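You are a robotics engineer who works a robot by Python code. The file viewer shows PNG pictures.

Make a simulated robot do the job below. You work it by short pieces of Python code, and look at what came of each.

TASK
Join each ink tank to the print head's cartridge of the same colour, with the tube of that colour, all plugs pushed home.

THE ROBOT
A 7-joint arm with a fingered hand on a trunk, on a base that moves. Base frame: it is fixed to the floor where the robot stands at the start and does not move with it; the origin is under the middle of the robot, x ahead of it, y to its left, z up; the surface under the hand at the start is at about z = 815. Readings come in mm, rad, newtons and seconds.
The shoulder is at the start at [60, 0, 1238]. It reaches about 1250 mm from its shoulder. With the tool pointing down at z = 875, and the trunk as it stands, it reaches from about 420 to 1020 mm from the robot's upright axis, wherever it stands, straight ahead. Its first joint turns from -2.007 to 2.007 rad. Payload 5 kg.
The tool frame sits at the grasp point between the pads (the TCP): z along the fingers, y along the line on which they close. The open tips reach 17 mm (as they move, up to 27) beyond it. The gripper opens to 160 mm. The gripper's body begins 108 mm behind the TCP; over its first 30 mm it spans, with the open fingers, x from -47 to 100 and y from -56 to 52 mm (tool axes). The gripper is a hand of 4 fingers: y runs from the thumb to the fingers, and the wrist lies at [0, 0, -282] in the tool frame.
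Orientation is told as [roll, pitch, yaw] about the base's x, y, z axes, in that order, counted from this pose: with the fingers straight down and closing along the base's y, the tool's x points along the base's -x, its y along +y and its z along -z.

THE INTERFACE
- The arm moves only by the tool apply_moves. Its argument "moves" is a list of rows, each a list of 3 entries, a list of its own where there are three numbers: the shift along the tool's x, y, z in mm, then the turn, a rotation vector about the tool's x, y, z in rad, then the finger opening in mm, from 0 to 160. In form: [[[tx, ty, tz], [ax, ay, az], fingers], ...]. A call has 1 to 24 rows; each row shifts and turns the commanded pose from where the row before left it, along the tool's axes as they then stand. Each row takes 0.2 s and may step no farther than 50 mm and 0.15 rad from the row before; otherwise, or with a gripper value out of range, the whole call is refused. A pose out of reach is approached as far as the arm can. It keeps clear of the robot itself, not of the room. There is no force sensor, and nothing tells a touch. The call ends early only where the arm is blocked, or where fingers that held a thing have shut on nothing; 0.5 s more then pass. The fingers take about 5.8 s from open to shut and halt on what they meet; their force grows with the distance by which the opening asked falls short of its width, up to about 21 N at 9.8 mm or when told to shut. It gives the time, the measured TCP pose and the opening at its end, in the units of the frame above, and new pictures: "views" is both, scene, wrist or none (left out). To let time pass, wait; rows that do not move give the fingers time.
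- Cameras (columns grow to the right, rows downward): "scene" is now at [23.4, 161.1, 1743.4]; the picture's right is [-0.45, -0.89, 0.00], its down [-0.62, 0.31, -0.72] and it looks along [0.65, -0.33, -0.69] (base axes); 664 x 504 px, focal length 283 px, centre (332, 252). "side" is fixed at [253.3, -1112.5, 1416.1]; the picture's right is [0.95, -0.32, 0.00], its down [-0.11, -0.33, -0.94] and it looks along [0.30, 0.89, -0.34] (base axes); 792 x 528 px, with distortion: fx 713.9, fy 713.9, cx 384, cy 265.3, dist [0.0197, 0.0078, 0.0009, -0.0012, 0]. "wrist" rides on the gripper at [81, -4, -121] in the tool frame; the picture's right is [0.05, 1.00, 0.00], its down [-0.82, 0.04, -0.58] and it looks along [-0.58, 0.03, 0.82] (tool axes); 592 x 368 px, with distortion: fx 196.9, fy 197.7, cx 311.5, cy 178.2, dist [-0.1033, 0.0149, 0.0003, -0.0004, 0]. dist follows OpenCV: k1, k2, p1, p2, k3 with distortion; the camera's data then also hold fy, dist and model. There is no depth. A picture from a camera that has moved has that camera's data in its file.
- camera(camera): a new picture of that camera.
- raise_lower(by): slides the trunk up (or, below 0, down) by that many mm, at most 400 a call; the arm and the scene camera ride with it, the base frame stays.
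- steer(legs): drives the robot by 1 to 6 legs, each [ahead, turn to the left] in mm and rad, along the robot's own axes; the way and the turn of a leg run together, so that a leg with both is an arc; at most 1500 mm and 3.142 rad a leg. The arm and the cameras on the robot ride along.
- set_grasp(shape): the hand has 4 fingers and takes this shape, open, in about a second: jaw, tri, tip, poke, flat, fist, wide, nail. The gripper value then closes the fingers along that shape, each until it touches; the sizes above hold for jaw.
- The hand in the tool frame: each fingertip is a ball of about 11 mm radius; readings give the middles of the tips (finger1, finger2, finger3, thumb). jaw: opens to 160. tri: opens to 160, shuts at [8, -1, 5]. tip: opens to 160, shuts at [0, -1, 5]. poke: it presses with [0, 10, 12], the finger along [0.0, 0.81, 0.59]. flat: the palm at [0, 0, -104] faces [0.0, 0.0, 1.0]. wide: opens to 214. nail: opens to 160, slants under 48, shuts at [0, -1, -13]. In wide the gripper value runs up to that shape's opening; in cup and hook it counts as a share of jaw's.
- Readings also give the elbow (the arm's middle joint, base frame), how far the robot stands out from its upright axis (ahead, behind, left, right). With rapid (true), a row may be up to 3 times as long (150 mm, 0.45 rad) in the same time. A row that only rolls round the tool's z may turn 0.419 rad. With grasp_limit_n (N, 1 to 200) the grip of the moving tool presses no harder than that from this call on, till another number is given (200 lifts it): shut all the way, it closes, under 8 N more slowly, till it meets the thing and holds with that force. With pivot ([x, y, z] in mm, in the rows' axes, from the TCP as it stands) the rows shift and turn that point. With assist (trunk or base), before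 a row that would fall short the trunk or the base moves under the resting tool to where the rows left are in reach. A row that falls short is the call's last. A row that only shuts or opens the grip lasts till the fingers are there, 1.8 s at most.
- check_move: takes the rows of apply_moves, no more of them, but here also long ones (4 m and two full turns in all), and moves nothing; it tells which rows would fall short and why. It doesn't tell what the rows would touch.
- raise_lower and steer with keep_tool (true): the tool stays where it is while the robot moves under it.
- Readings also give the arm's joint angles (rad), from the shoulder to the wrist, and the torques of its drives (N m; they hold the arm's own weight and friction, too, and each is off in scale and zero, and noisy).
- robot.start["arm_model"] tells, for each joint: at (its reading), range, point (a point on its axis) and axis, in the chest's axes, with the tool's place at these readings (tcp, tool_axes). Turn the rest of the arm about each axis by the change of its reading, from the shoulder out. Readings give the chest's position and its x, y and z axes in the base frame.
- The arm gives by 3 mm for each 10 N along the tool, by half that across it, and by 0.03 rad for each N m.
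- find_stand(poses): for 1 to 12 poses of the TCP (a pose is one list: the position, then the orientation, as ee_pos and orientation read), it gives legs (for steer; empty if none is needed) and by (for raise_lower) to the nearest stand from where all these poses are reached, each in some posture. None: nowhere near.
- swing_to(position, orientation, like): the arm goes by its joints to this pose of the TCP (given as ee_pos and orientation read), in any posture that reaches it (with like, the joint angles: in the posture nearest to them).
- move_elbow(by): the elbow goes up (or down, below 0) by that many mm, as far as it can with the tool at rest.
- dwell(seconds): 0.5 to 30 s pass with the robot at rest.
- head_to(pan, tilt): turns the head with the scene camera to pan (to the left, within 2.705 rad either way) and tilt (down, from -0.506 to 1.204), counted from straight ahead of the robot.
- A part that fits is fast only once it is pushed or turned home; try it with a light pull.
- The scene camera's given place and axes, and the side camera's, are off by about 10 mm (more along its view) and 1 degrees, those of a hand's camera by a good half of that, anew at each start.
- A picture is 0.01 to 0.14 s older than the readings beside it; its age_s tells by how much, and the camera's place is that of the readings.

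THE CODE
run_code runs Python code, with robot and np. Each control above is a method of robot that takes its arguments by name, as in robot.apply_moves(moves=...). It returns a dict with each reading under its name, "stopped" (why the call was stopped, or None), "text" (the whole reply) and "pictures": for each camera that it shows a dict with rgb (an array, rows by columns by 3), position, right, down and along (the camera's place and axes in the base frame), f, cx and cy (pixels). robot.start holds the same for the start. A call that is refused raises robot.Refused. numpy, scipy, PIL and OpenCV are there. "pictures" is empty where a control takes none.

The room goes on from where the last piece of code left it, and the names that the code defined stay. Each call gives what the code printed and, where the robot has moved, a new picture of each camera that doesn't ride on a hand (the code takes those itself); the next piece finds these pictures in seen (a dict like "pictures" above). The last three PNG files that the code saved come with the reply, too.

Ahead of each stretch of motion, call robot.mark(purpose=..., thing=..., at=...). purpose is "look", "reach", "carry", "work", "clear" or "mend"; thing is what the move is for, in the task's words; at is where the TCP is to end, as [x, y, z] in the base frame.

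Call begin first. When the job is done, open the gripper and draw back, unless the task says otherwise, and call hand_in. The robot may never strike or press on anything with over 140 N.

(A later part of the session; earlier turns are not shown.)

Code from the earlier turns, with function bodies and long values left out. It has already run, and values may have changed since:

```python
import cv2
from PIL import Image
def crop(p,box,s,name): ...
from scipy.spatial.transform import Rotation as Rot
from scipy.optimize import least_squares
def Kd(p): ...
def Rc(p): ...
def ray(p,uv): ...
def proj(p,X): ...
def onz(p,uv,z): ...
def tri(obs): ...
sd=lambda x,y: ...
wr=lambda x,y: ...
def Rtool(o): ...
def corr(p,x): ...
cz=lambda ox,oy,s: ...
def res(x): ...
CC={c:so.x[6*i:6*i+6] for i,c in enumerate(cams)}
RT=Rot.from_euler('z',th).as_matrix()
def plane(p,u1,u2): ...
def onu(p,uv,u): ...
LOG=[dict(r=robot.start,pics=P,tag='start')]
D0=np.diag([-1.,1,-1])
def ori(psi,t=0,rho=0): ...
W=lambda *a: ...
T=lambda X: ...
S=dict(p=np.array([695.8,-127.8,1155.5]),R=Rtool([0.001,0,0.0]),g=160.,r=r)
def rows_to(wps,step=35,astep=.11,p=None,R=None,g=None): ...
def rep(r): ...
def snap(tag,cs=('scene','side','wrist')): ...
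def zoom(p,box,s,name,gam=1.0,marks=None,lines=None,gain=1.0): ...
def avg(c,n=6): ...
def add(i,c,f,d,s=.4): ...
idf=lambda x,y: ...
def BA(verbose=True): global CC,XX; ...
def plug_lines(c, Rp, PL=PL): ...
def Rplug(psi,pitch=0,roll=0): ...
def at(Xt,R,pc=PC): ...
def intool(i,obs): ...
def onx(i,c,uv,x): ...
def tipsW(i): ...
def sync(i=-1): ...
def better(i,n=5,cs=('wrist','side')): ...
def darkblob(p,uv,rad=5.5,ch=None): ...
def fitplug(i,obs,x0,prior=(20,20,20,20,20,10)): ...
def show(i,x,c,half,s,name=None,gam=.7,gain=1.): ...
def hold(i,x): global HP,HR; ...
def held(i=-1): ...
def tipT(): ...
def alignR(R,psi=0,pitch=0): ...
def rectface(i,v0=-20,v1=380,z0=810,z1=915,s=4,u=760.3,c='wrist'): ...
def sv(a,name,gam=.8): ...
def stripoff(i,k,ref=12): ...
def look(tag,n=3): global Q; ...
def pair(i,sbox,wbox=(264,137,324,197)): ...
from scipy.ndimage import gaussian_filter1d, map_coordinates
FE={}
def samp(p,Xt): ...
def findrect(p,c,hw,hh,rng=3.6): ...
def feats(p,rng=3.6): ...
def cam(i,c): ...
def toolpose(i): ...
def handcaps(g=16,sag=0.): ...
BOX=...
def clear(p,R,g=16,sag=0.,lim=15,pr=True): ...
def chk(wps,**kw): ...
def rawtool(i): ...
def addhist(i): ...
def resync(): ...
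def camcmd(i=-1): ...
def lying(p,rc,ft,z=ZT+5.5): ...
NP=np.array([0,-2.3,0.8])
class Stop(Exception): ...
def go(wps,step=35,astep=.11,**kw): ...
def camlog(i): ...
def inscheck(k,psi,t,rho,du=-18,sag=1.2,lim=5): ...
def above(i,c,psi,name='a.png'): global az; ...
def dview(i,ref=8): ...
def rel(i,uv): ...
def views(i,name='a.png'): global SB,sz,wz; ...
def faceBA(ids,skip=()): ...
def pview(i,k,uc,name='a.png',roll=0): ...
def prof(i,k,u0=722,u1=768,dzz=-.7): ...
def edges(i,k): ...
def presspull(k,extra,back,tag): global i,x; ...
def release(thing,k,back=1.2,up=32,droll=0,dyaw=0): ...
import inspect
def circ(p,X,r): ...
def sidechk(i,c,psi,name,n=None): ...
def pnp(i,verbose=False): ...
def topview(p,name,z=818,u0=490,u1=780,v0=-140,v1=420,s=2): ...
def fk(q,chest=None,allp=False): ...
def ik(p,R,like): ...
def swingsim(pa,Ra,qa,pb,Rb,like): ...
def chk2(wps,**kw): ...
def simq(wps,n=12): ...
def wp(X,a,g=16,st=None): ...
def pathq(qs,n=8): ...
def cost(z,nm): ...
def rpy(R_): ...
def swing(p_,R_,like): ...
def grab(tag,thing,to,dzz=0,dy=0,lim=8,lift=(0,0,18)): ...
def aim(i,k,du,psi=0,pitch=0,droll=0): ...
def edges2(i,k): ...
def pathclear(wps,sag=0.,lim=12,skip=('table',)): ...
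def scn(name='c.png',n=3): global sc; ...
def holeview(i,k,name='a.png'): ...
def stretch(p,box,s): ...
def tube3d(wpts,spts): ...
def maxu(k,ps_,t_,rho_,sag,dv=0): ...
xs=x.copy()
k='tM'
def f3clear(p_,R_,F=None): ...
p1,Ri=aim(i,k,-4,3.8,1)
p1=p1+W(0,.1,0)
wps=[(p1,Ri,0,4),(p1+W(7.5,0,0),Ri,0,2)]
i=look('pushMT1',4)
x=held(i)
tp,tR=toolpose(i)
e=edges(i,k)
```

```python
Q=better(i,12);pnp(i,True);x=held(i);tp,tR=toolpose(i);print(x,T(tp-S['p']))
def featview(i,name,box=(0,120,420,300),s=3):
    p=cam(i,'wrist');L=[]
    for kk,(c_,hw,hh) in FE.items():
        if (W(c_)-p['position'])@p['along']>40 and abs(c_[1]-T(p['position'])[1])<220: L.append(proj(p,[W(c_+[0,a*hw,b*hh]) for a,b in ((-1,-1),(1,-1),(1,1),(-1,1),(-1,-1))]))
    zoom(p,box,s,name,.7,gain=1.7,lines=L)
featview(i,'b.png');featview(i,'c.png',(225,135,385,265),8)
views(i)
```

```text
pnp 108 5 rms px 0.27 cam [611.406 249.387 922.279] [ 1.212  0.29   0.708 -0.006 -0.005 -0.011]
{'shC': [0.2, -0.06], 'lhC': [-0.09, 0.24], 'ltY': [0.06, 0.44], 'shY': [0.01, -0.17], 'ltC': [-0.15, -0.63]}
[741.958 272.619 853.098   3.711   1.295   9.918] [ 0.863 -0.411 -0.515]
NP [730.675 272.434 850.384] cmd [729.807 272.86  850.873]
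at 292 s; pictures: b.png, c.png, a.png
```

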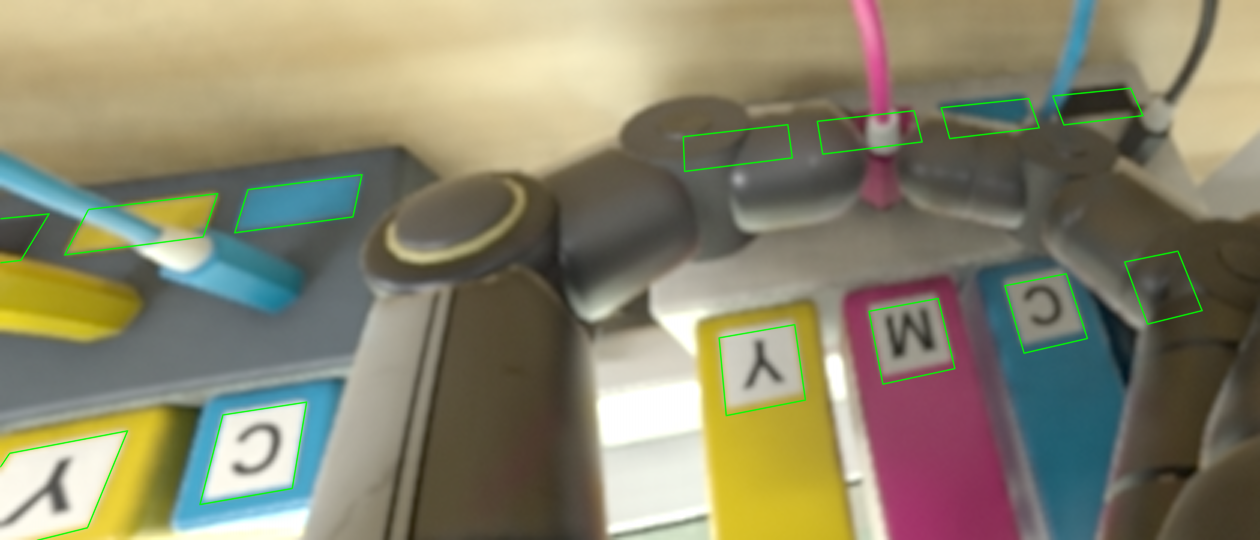

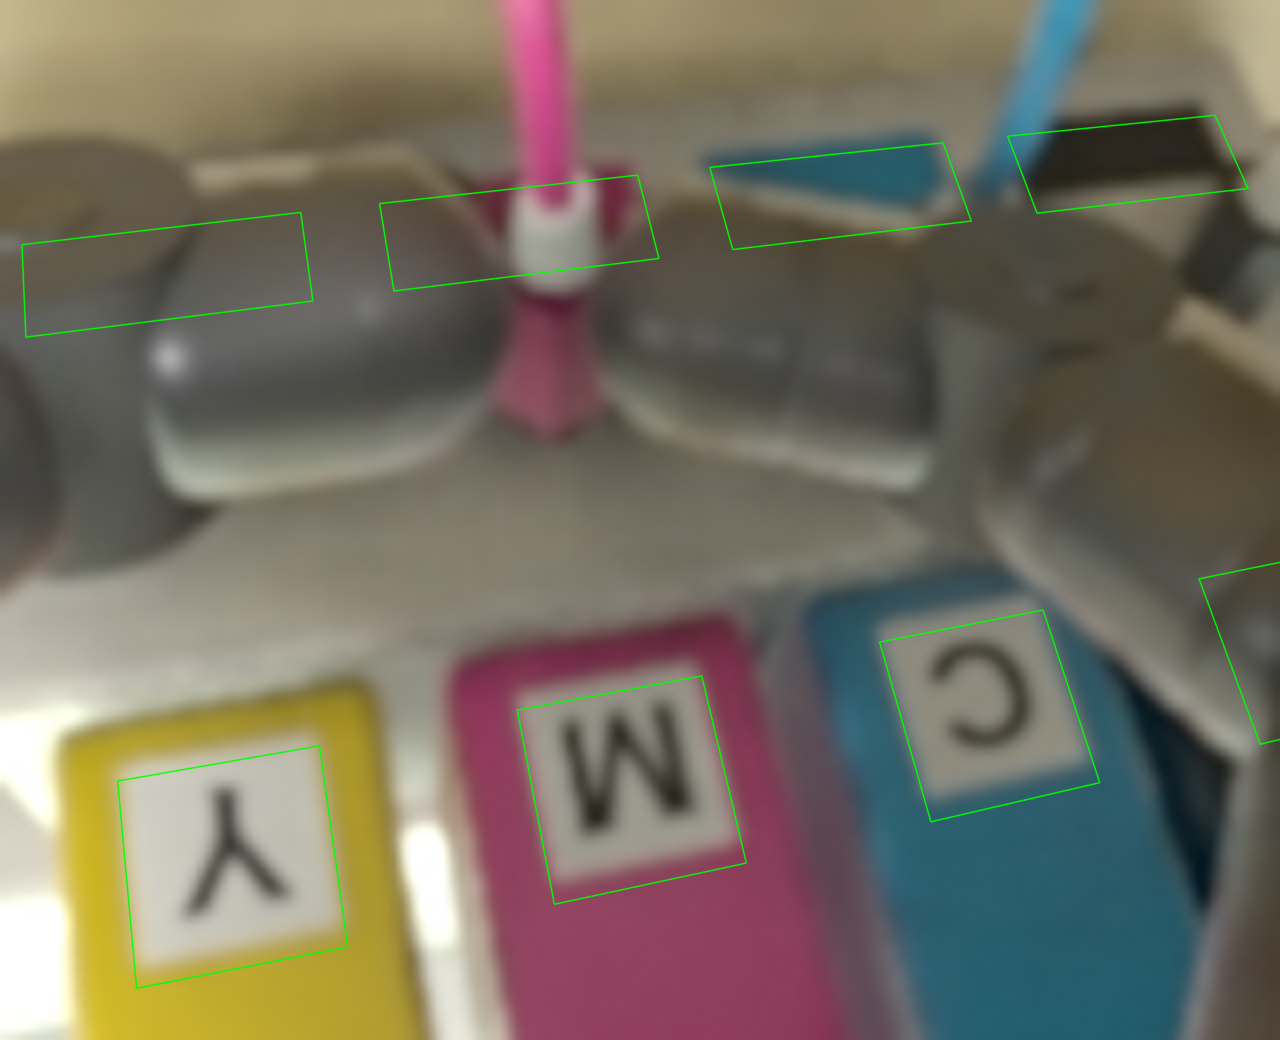

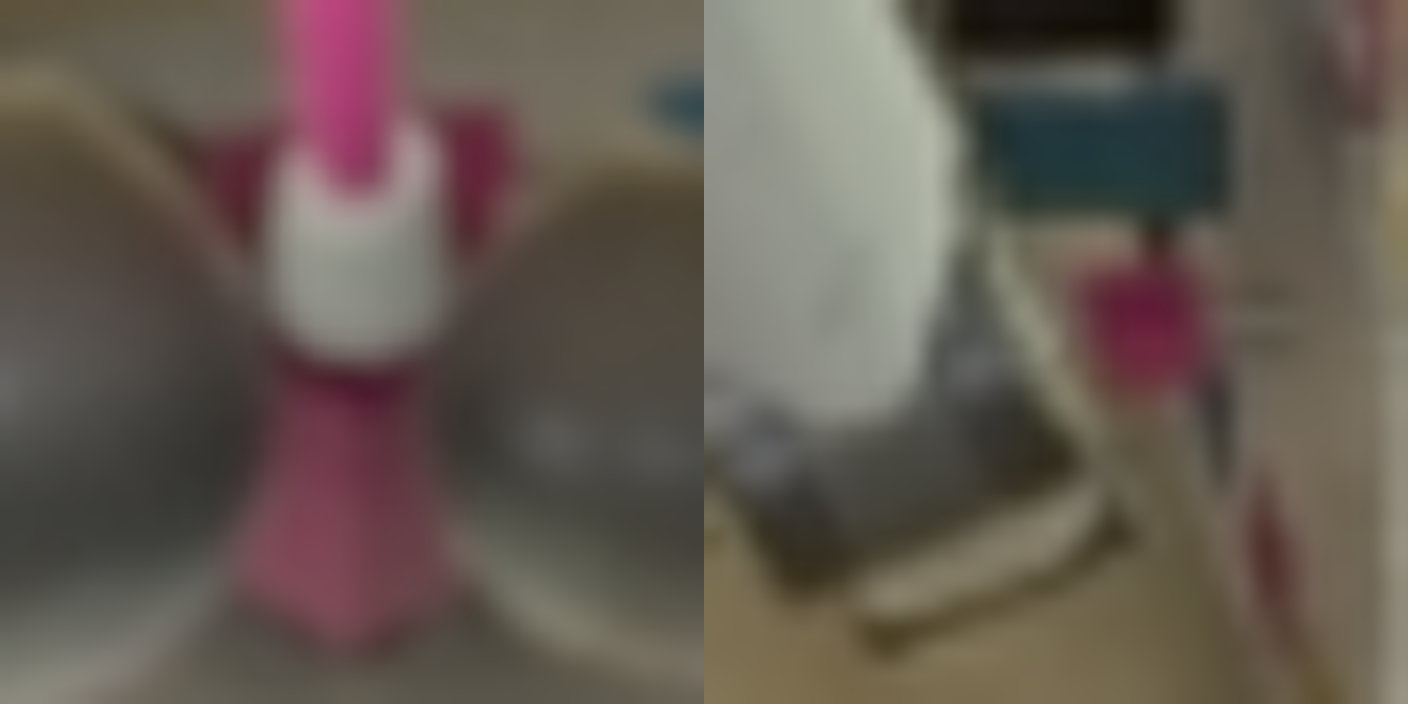

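```python
def pnp2(i,j,verbose=True):
    p0=corr(LOG[i]['pics']['wrist'],CC['wrist']);pj=cam(j,'wrist');G=LOG[i]['R']@LOG[j]['R'].T
    q=dict(p0);q['position']=LOG[i]['p']+G@(pj['position']-LOG[j]['p']);q['right'],q['down'],q['along']=(G@Rc(pj)).T
    Xa=np.array([W(FE[kk][0]) for kk in FE if abs(FE[kk][0][1]-T(q['position'])[1])<180])
    x0_=least_squares(lambda x:(proj(corr(p0,x),Xa)-proj(q,Xa)).ravel(),np.zeros(6),x_scale='jac').x;p=corr(p0,x0_)
    for rngs in ((3.2,2.5),(2.5,2),(2.5,1.6)):
        F={}
        for rng in rngs: F.update(feats(p,rng))
        Xs=np.array([W(FE[kk][0]) for kk in F]);U=np.array([F[kk][0] for kk in F])
        so=least_squares(lambda x:np.r_[((proj(corr(p0,x),Xs)-U)/.15).ravel(),(x-x0_)[:3]/2,(x-x0_)[3:]/.005],x0_,x_scale='jac',loss='soft_l1',f_scale=2);p=corr(p0,so.x)
    LOG[i]['pnp']=so.x;print('pnp2',i,len(F),'rms',(so.fun[:-6].std()*.15).round(2))
    if verbose: print(dict(zip(F,(so.fun[:-6].reshape(-1,2)*.15).round(2).tolist())))
pnp2(i,107);x=held(i);tp,tR=toolpose(i);print(x,T(tp-S['p']))
featview(i,'c.png',(225,135,385,265),8)
x=fitplug(i,[('wrist',(-12,0,6.4),wz(358,400),.3),('wrist','rc',wz(358,282),(.3,.6)),('wrist',(12,0,6.4),wz(349,655),(.3,.4)),('wrist',(12,-5.54,3.2),wz(226,588),.6),('wrist',(12,5.54,3.2),wz(466,590),.6),('wrist','col',wz(358,168),(.5,1)),('side','fc',np.array(sz(1213,328))-[0,.3],.4)],[741,272,856,4,0,10],prior=(20,20,20,20,20,6))
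pview(i,k,x[0],roll=x[5]+30)
```

```text
pnp2 108 6 rms 0.03
{'shC': [0.03, 0.02], 'lhC': [-0.01, -0.04], 'ltY': [0.01, 0.04], 'ltM': [-0.02, 0.0], 'ltC': [0.02, -0.03], 'shY': [-0.02, 0.0]}
[741.65  272.932 855.061   3.704   1.     10.381] [ 0.547 -0.087  1.529]
plug [741.709 273.134 855.042   2.968   1.849  10.702] tip [762.67  274.221 855.72 ] res [ 0.   0.5 -0.3 -0.5 -0.2 -0.8  1.1  0.5 -0.8  0.2  0.4 -0.6  0.2 -0.7]
wrist (np.int64(273), np.int64(153), np.int64(317), np.int64(197)) 16
side (np.int64(436), np.int64(292), np.int64(468), np.int64(324)) 22
at 292 s; pictures: c.png, a.png
```

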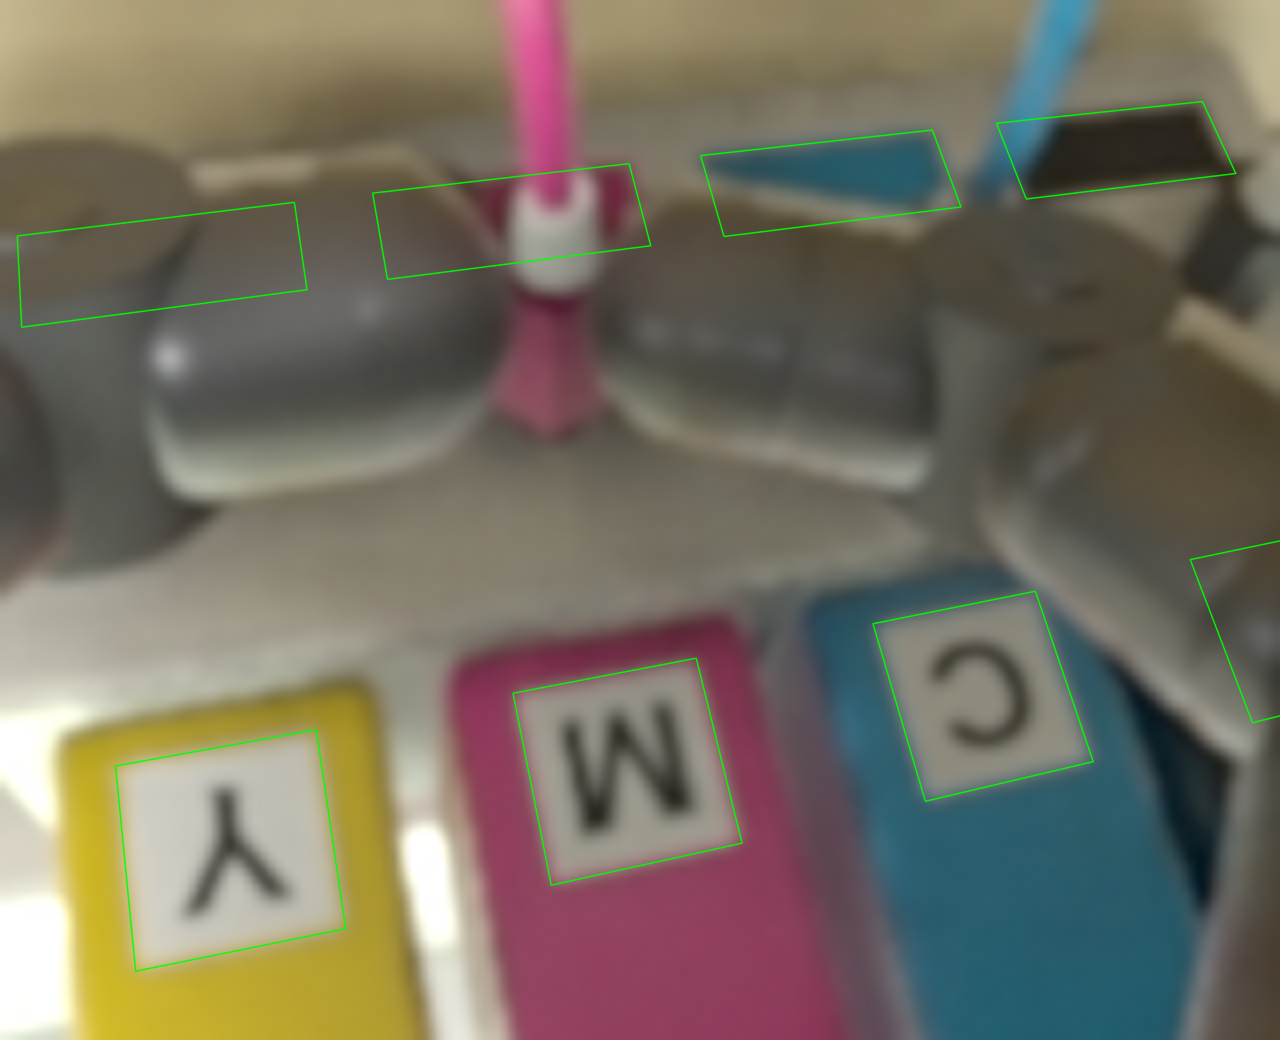

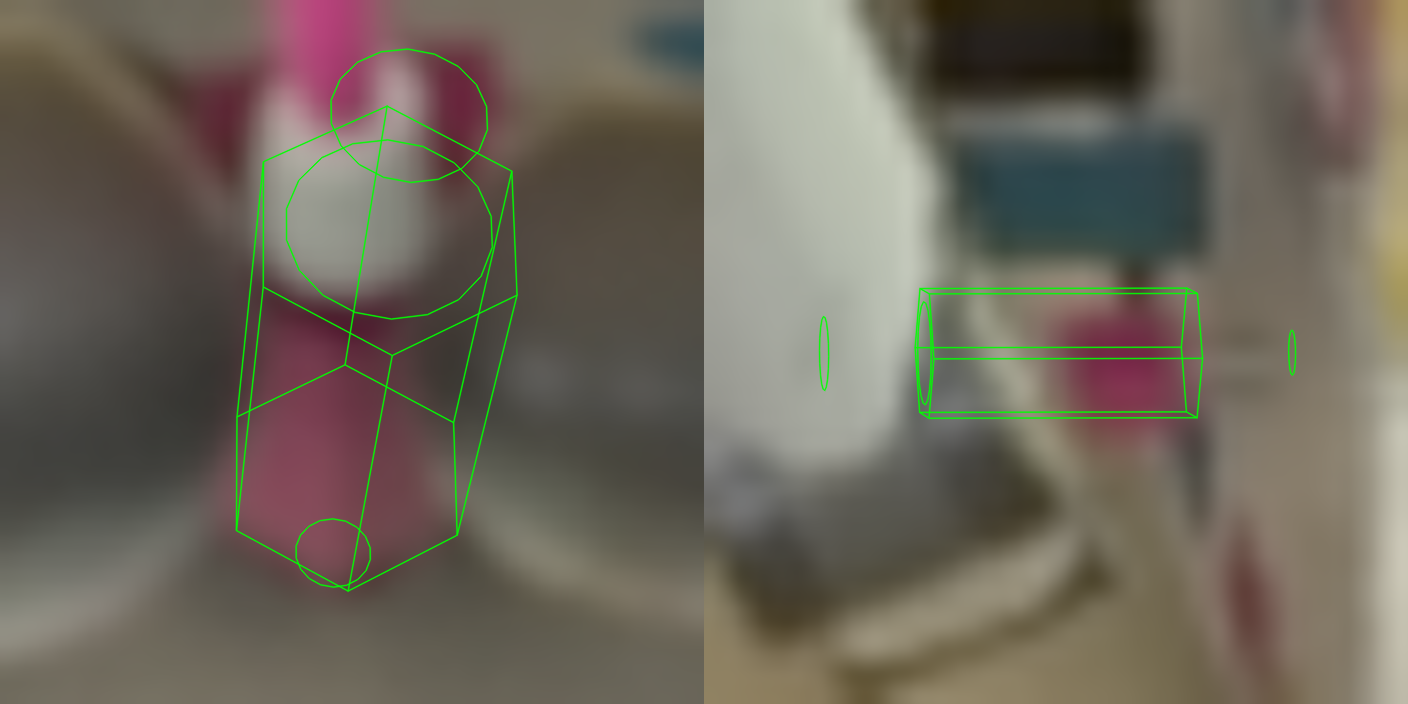

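```python
hold(i,x)
def step(du,dv,dzz,dyaw,st=1.5):
    G=Rot.from_rotvec([0,0,np.radians(dyaw)]).as_matrix();R_=G@S['R'];return (S['p']+S['R']@NP+W(du,dv,dzz)-R_@NP,R_,0,st)
go([step(6,1.0,.9,2.5)],grasp_limit_n=15)
j=i;i=look('pushMT2',8);pnp2(i,j);x=held(i);tp,tR=toolpose(i);print(x,T(tp-S['p']),f3clear(tp,tR),f3clear(tp,tR,[-30,94,4.3]));pview(i,k,x[0],roll=x[5]+30);views(i,'b.png') if 'name' in inspect.signature(views).parameters else None
```

```text
stop None t 293.7 cmdT [735.124 275.812 853.059] meas-cmd [-2.553 -1.222  1.041] rot [-0.003 -0.003 -0.004] g 3.4
 tips [[29.7, 94.7, 3.9], [-0.4, 11.9, -10.6], [-30.3, 95.4, 5.4], [0.3, -15.2, -14.4]] q [0.03, 0.878, 0.063, 1.974, -0.508, -0.251, -0.855] chest [1.1, -0.9, 1239.1] tau [2.64, -42.03, 1.49, -16.8, -0.02, -2.51, 0.16]
snap 109 pushMT2 cam in cmd [  83.095   -4.327 -122.741] [-0.49  -0.473  1.465]
pnp2 109 7 rms 0.46
{'shC': [-1.24, -0.13], 'ltY': [-0.68, 0.14], 'ltM': [0.03, -0.11], 'ltC': [0.31, -0.28], 'lhC': [0.55, 0.01], 'stC': [-0.39, 0.23], 'stK': [0.52, 0.2]}
[746.397 273.605 856.753   6.378  -0.841  11.03 ] [-0.805 -1.302  2.911] (array([749.5, 368. , 888.9]), [3.4, 4.1]) (array([749.1, 366.3, 889.3]), [3.8, 4.8])
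wrist (np.int64(272), np.int64(151), np.int64(316), np.int64(195)) 16
side (np.int64(438), np.int64(292), np.int64(470), np.int64(324)) 22
NP [734.97  272.565 854.658] cmd [735.807 273.86  851.773]
at 294 s; pictures: scene, side, a.png, b.png
```

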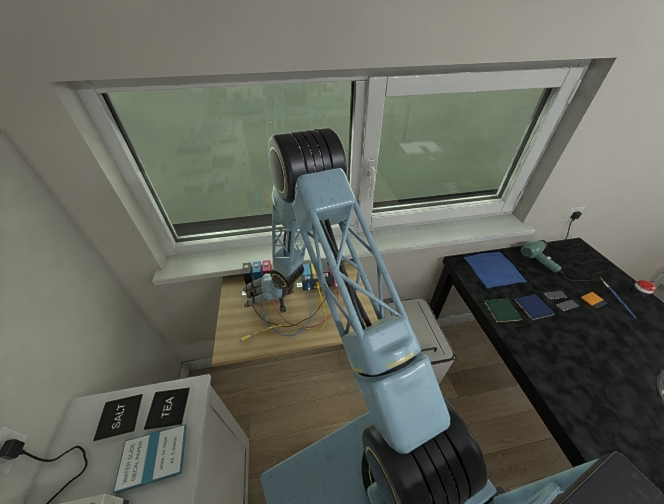

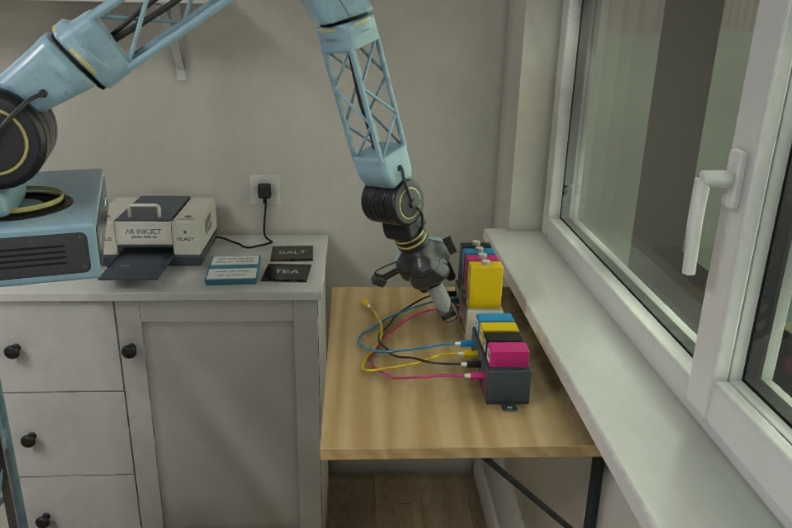

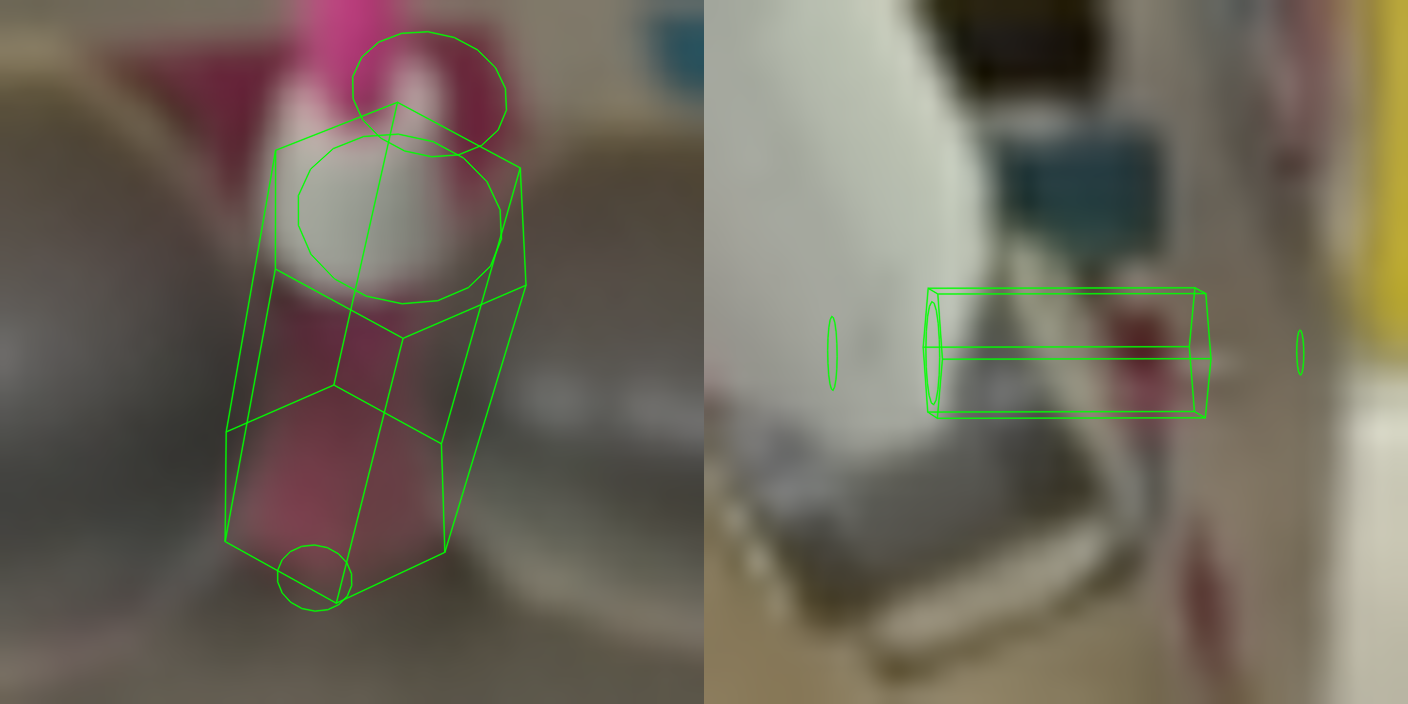

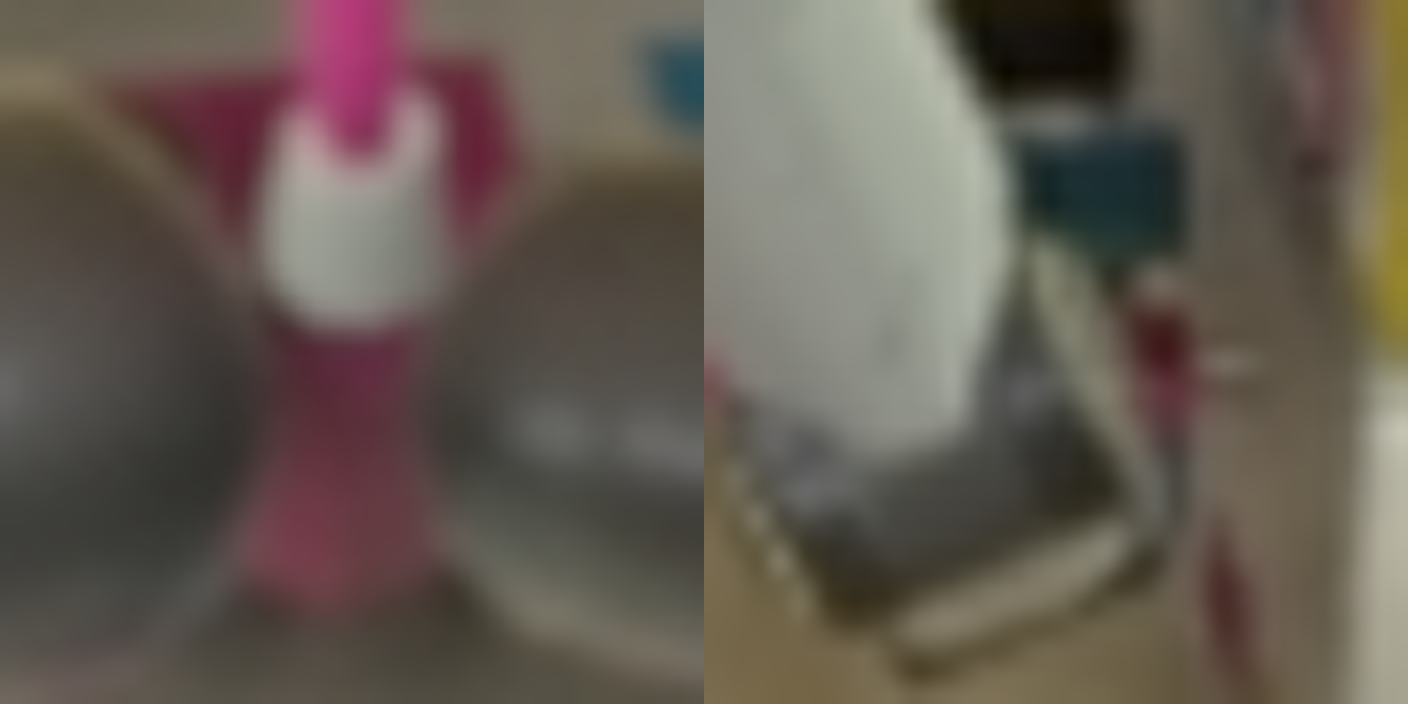

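```python
def pnp3(i,j,keys=('ltY','ltM','ltC','lhC','shC')):
    p0=corr(LOG[i]['pics']['wrist'],CC['wrist']);pj=cam(j,'wrist');G=LOG[i]['R']@LOG[j]['R'].T
    q=dict(p0);q['position']=LOG[i]['p']+G@(pj['position']-LOG[j]['p']);q['right'],q['down'],q['along']=(G@Rc(pj)).T
    Xa=np.array([W(FE[kk][0]) for kk in FE if abs(FE[kk][0][1]-T(q['position'])[1])<180])
    x0_=least_squares(lambda x:(proj(corr(p0,x),Xa)-proj(q,Xa)).ravel(),np.zeros(6),x_scale='jac').x
    Xs=[]
    for kk in keys:
        c_,hw,hh=FE[kk];a,b=np.meshgrid(np.arange(-hw-2.5,hw+2.6,.8),np.arange(-hh-2.5,hh+2.6,.8));Xs.append((c_+np.c_[0*a.ravel(),a.ravel(),b.ravel()])@RT.T)
    lum=lambda p,s:cv2.GaussianBlur(p['rgb'].astype(np.float32)@np.array([.2,.55,.25],np.float32),(0,0),s)
    def pat(I,p,X):
        uv=proj(p,X);g=map_coordinates(I,[uv[:,1],uv[:,0]],order=1,mode='nearest').astype(float);return (g-g.mean())/(g.std()+1e-6)
    x_=x0_
    for s in (1.5,.6):
        Ij=lum(pj,s).astype(float);Ii=lum(p0,s).astype(float);ref=[pat(Ij,pj,X) for X in Xs]
        so=least_squares(lambda x:np.concatenate([pat(Ii,corr(p0,x),X)-r_ for X,r_ in zip(Xs,ref)]+[(x-x0_)[:3]/4,(x-x0_)[3:]/.004]),x_,x_scale=[1,1,1,.005,.005,.005]);x_=so.x
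    LOG[i]['pnp']=x_;print('pnp3',{kk:round(float((pat(Ii,corr(p0,x_),X)*r_).mean()),3) for kk,X,r_ in zip(keys,Xs,ref)})
Q=better(i,14);pnp3(i,108);x=held(i);tp,tR=toolpose(i);print(x,T(tp-S['p']),f3clear(tp,tR))
featview(i,'c.png');views(i,'b.png')
x=fitplug(i,[('wrist','rc',wz(355,246),(.3,.4)),('wrist',(12,0,6.4),wz(332,618),(.5,.6)),('wrist','col',wz(360,132),(.5,1)),('side','fc',np.array(sz(1197,370))-[0,.3],.4)],[743,272,856,4,0,10],prior=(20,20,20,20,20,2))
print('NP in plug',Rplug(*x[3:]).T@(tp+tR@NP-W(x[:3])))
pview(i,k,x[0],roll=x[5]+30)
```

```text
pnp3 {'ltY': 0.994, 'ltM': 0.997, 'ltC': 0.978, 'lhC': 0.998, 'shC': 0.996}
[745.579 273.261 856.424   5.532   1.666  10.474] [-1.561 -1.474  2.04 ] (array([748.7, 367.7, 888.2]), [4.2, 4.3])
NP [734.242 272.377 853.827] cmd [735.807 273.86  851.773]
plug [744.663 272.885 854.805   4.146  -1.235   9.743] tip [765.603 274.403 854.353] res [-0.5  0.  -0.2 -1.2  0.5  0.1  0.7 -1.9]
NP in plug [-10.407   0.04   -1.228]
wrist (np.int64(273), np.int64(151), np.int64(317), np.int64(195)) 16
side (np.int64(437), np.int64(292), np.int64(469), np.int64(324)) 22
at 294 s; pictures: c.png, b.png, a.png
```

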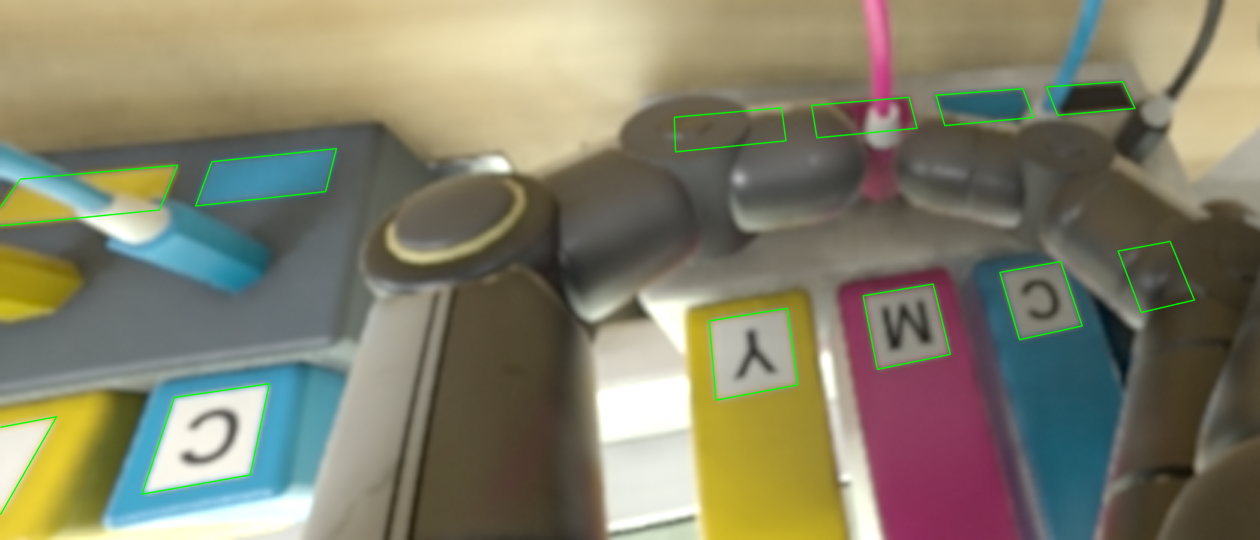

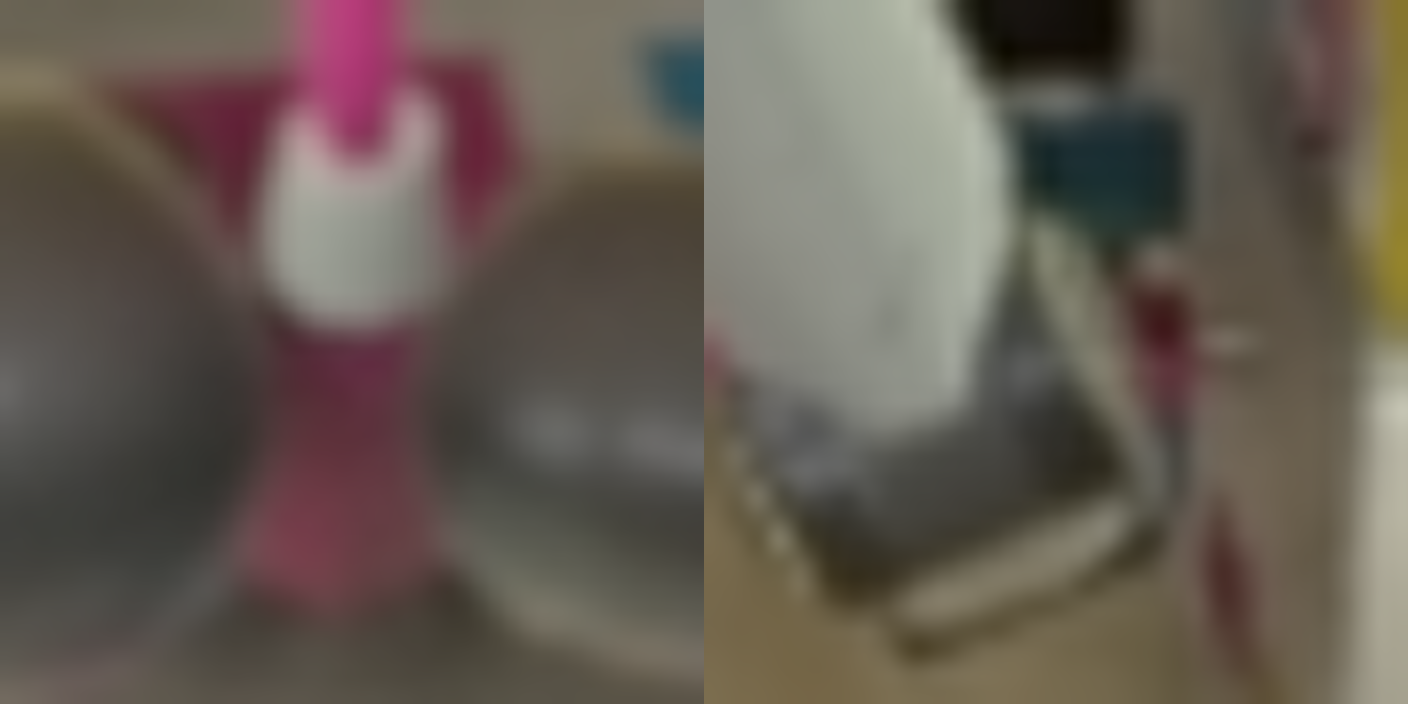

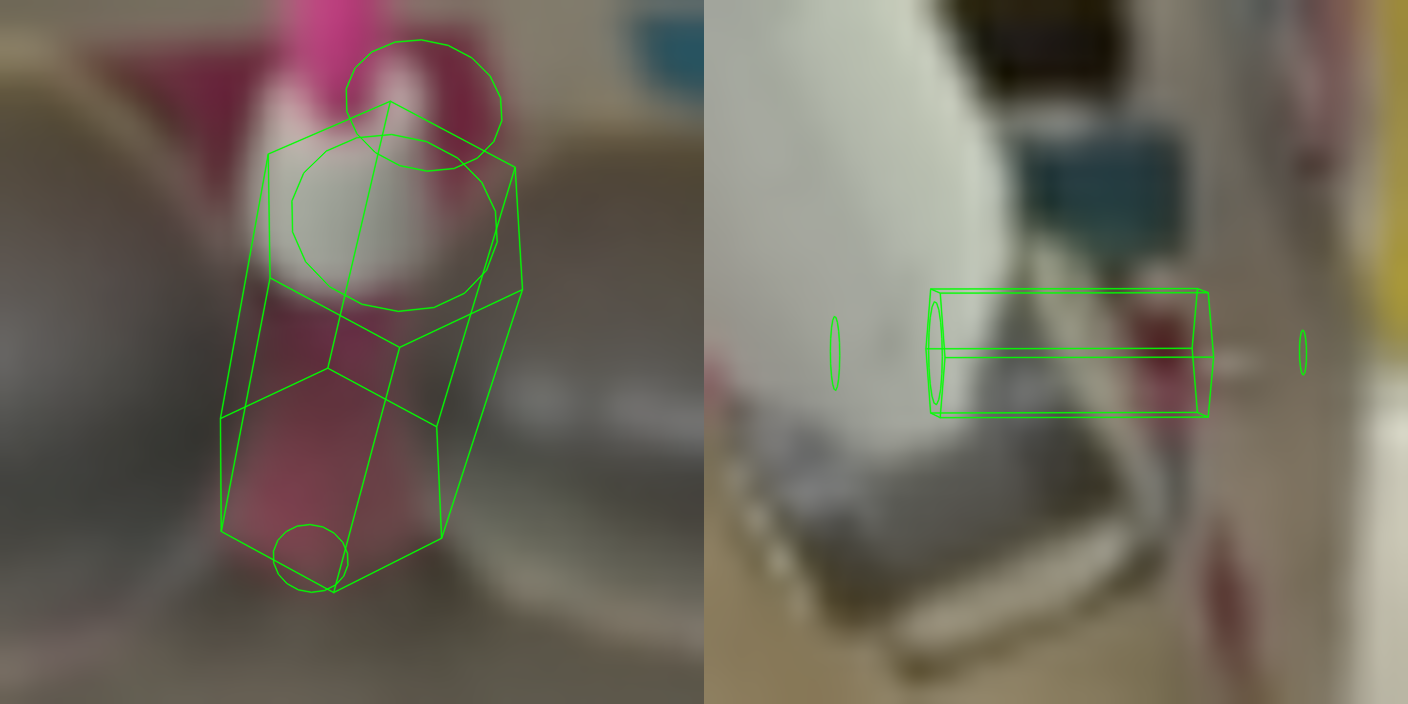

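```python
go([step(7.8,2.0,.4,3,2)],grasp_limit_n=200)
i=look('pushMT3',10);pnp3(i,108,('ltY','ltM','lhC','shC'));x=held(i);tp,tR=toolpose(i);print(x,T(tp-S['p']),f3clear(tp,tR));pview(i,k,748.3,roll=40);views(i,'b.png')
```

```text
stop None t 295.0 cmdT [742.823 277.774 853.459] meas-cmd [-2.165 -1.993  0.641] rot [-0.004  0.006 -0.011] g 2.8
 tips [[29.7, 94.7, 3.9], [-0.4, 11.9, -10.6], [-30.3, 95.4, 5.4], [0.3, -15.2, -14.4]] q [0.091, 0.888, 0.122, 1.944, -0.581, -0.209, -0.864] chest [1.2, -1.2, 1239.1] tau [-0.02, -41.31, 5.8, -16.86, -0.39, -2.91, 0.19]
snap 110 pushMT3 cam in cmd [  81.502   -6.112 -121.998] [-0.48  -0.475  1.472]
pnp3 {'ltY': 0.915, 'ltM': 0.992, 'lhC': 0.993, 'shC': 0.989}
[754.273 274.256 856.432   8.212   1.273  10.353] [-0.611 -3.006  1.725] (array([753.2, 368.9, 887.9]), [0.0, 0.9])
wrist (np.int64(273), np.int64(148), np.int64(317), np.int64(192)) 16
side (np.int64(439), np.int64(292), np.int64(471), np.int64(324)) 22
NP [742.973 272.836 853.912] cmd [743.607 275.86  852.173]
at 295 s; pictures: scene, side, a.png, b.png
```

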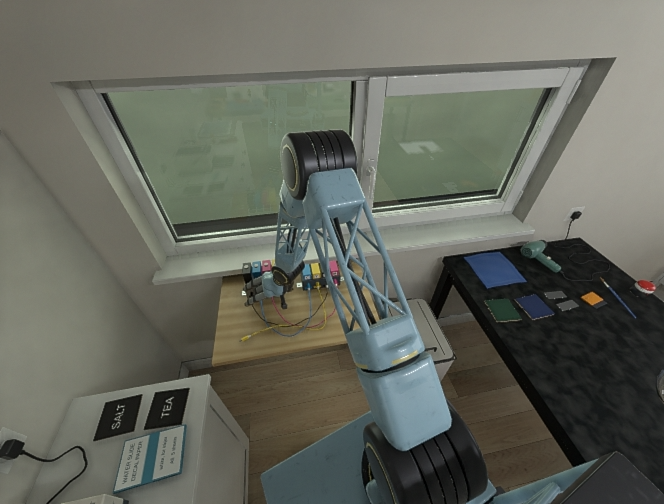

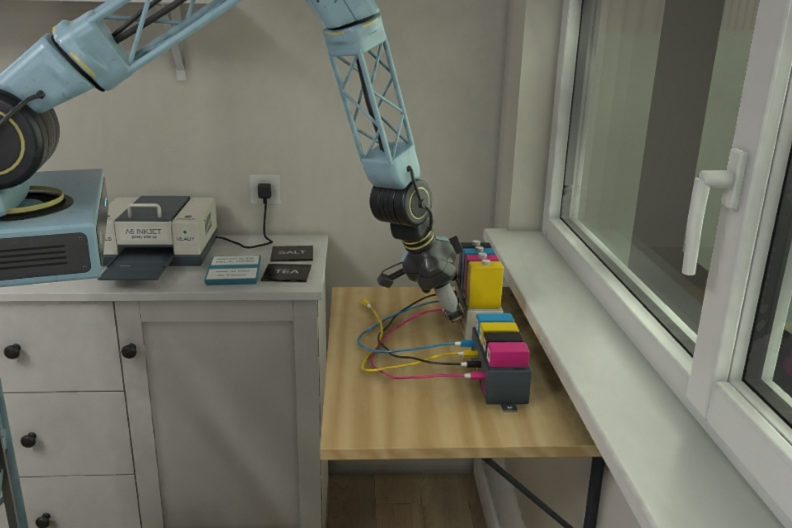

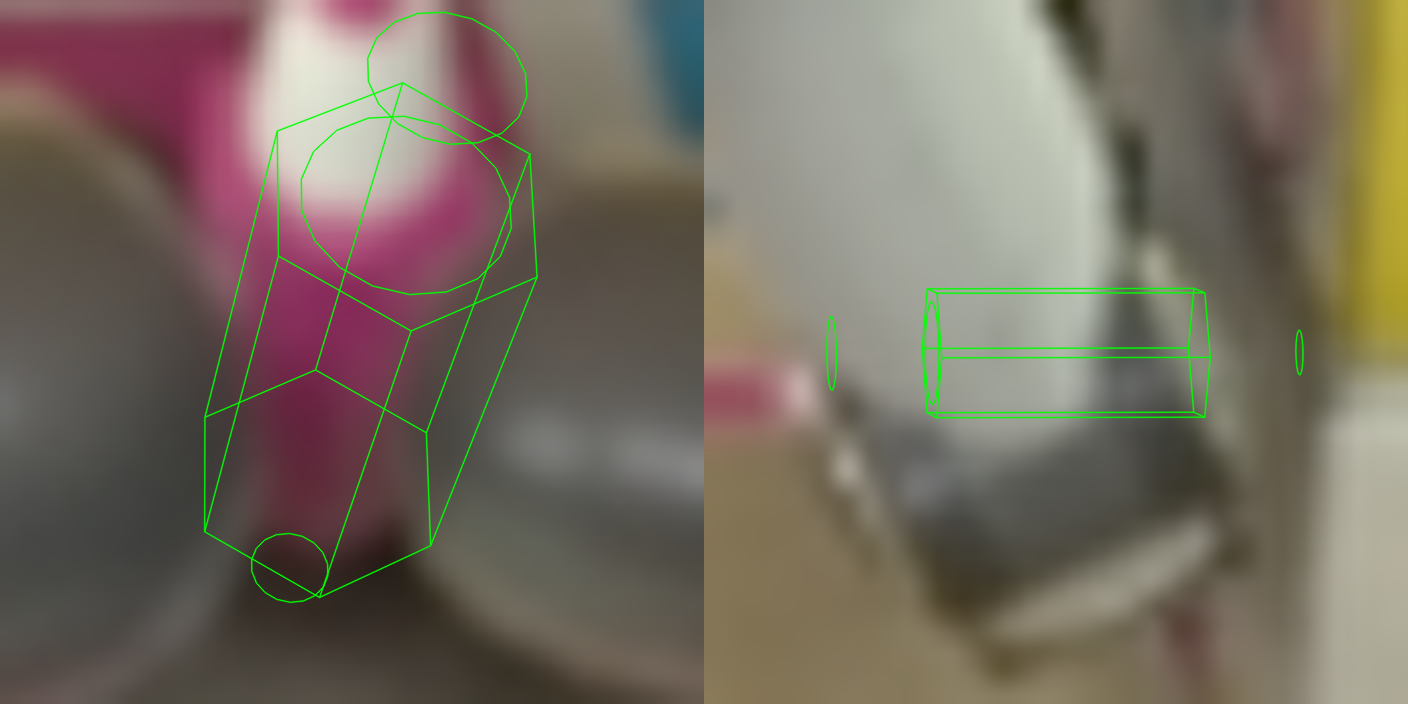

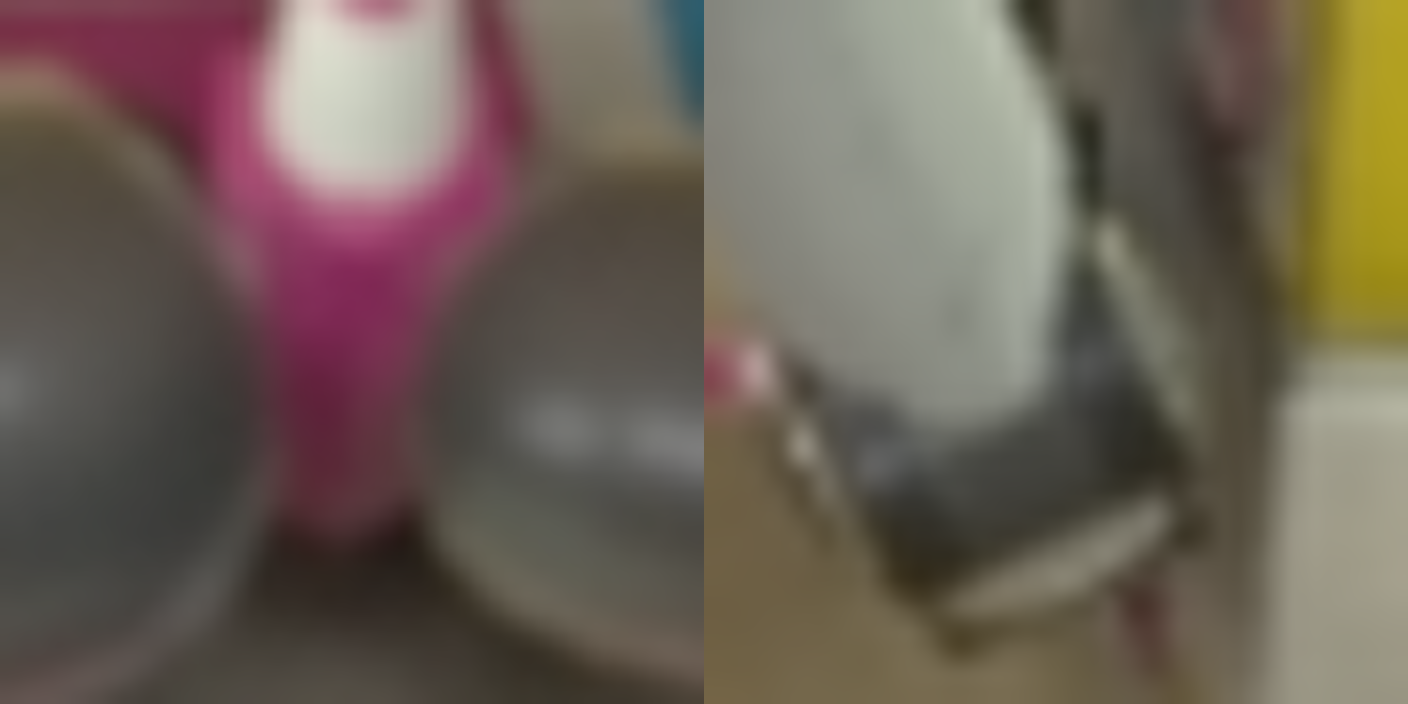

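```python
PCp=np.array([0,-1.5,-13.])
p=S['p']+W(-2.2,-2.6,0);R0=S['R']
R1=ori(4,40,22);p1=at([716,273,866],R1,PCp)
wps=[(p,None,0,5),(p,None,16),(p+W(-.6,0,.3),None,16,.17),(p+W(-8,0,5),None,16,5),(p1,R1,16,6)]
pathclear(wps[3:],0,8);print(T(p+R0@PCp))
robot.mark(purpose='mend',thing='magenta plug in ink tank M',at=list(p1))
go(wps,astep=.07)
i=look('relMT1',10);pnp3(i,108,('ltY','ltM','lhC','shC'));tp,tR=toolpose(i);print(T(tp-S['p']),T(tp+tR@PCp),edges2(i,k));pview(i,k,748.3,roll=40);featview(i,'c.png')
```

```text
[733. 275. 858.] {'hold:th1': 3.2, 'hold:th0': 3.2, 'pC:f20': 3.5}
[724. 279. 857.] {}
[735.75  269.569 864.234]
stop None t 299.2 cmdT [723.979 278.692 857.328] meas-cmd [ 0.819  0.107 -0.128] rot [0.001 0.    0.003] g 16.6
 tips [[29.9, 124.5, -15.7], [0.2, 19.2, -12.1], [-30.0, 122.6, -12.8], [0.5, -21.3, -14.1]] q [-0.106, 0.913, -0.066, 2.108, -0.225, -0.668, -0.897] chest [1.6, -1.0, 1239.1] tau [4.42, -37.67, -1.17, -10.05, -0.04, -1.35, 0.21]
snap 111 relMT1 cam in cmd [  80.573   -5.562 -122.877] [-0.491 -0.463  1.466]
pnp3 {'ltY': 0.965, 'ltM': 0.99, 'lhC': -0.017, 'shC': 0.504}
[2.034 0.069 0.349] [717.834 273.05  866.148] [723.75, 733.15, 756.65]
wrist (np.int64(268), np.int64(150), np.int64(312), np.int64(194)) 16
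side (np.int64(439), np.int64(292), np.int64(471), np.int64(324)) 22
at 299 s; pictures: scene, side, a.png, c.png
```

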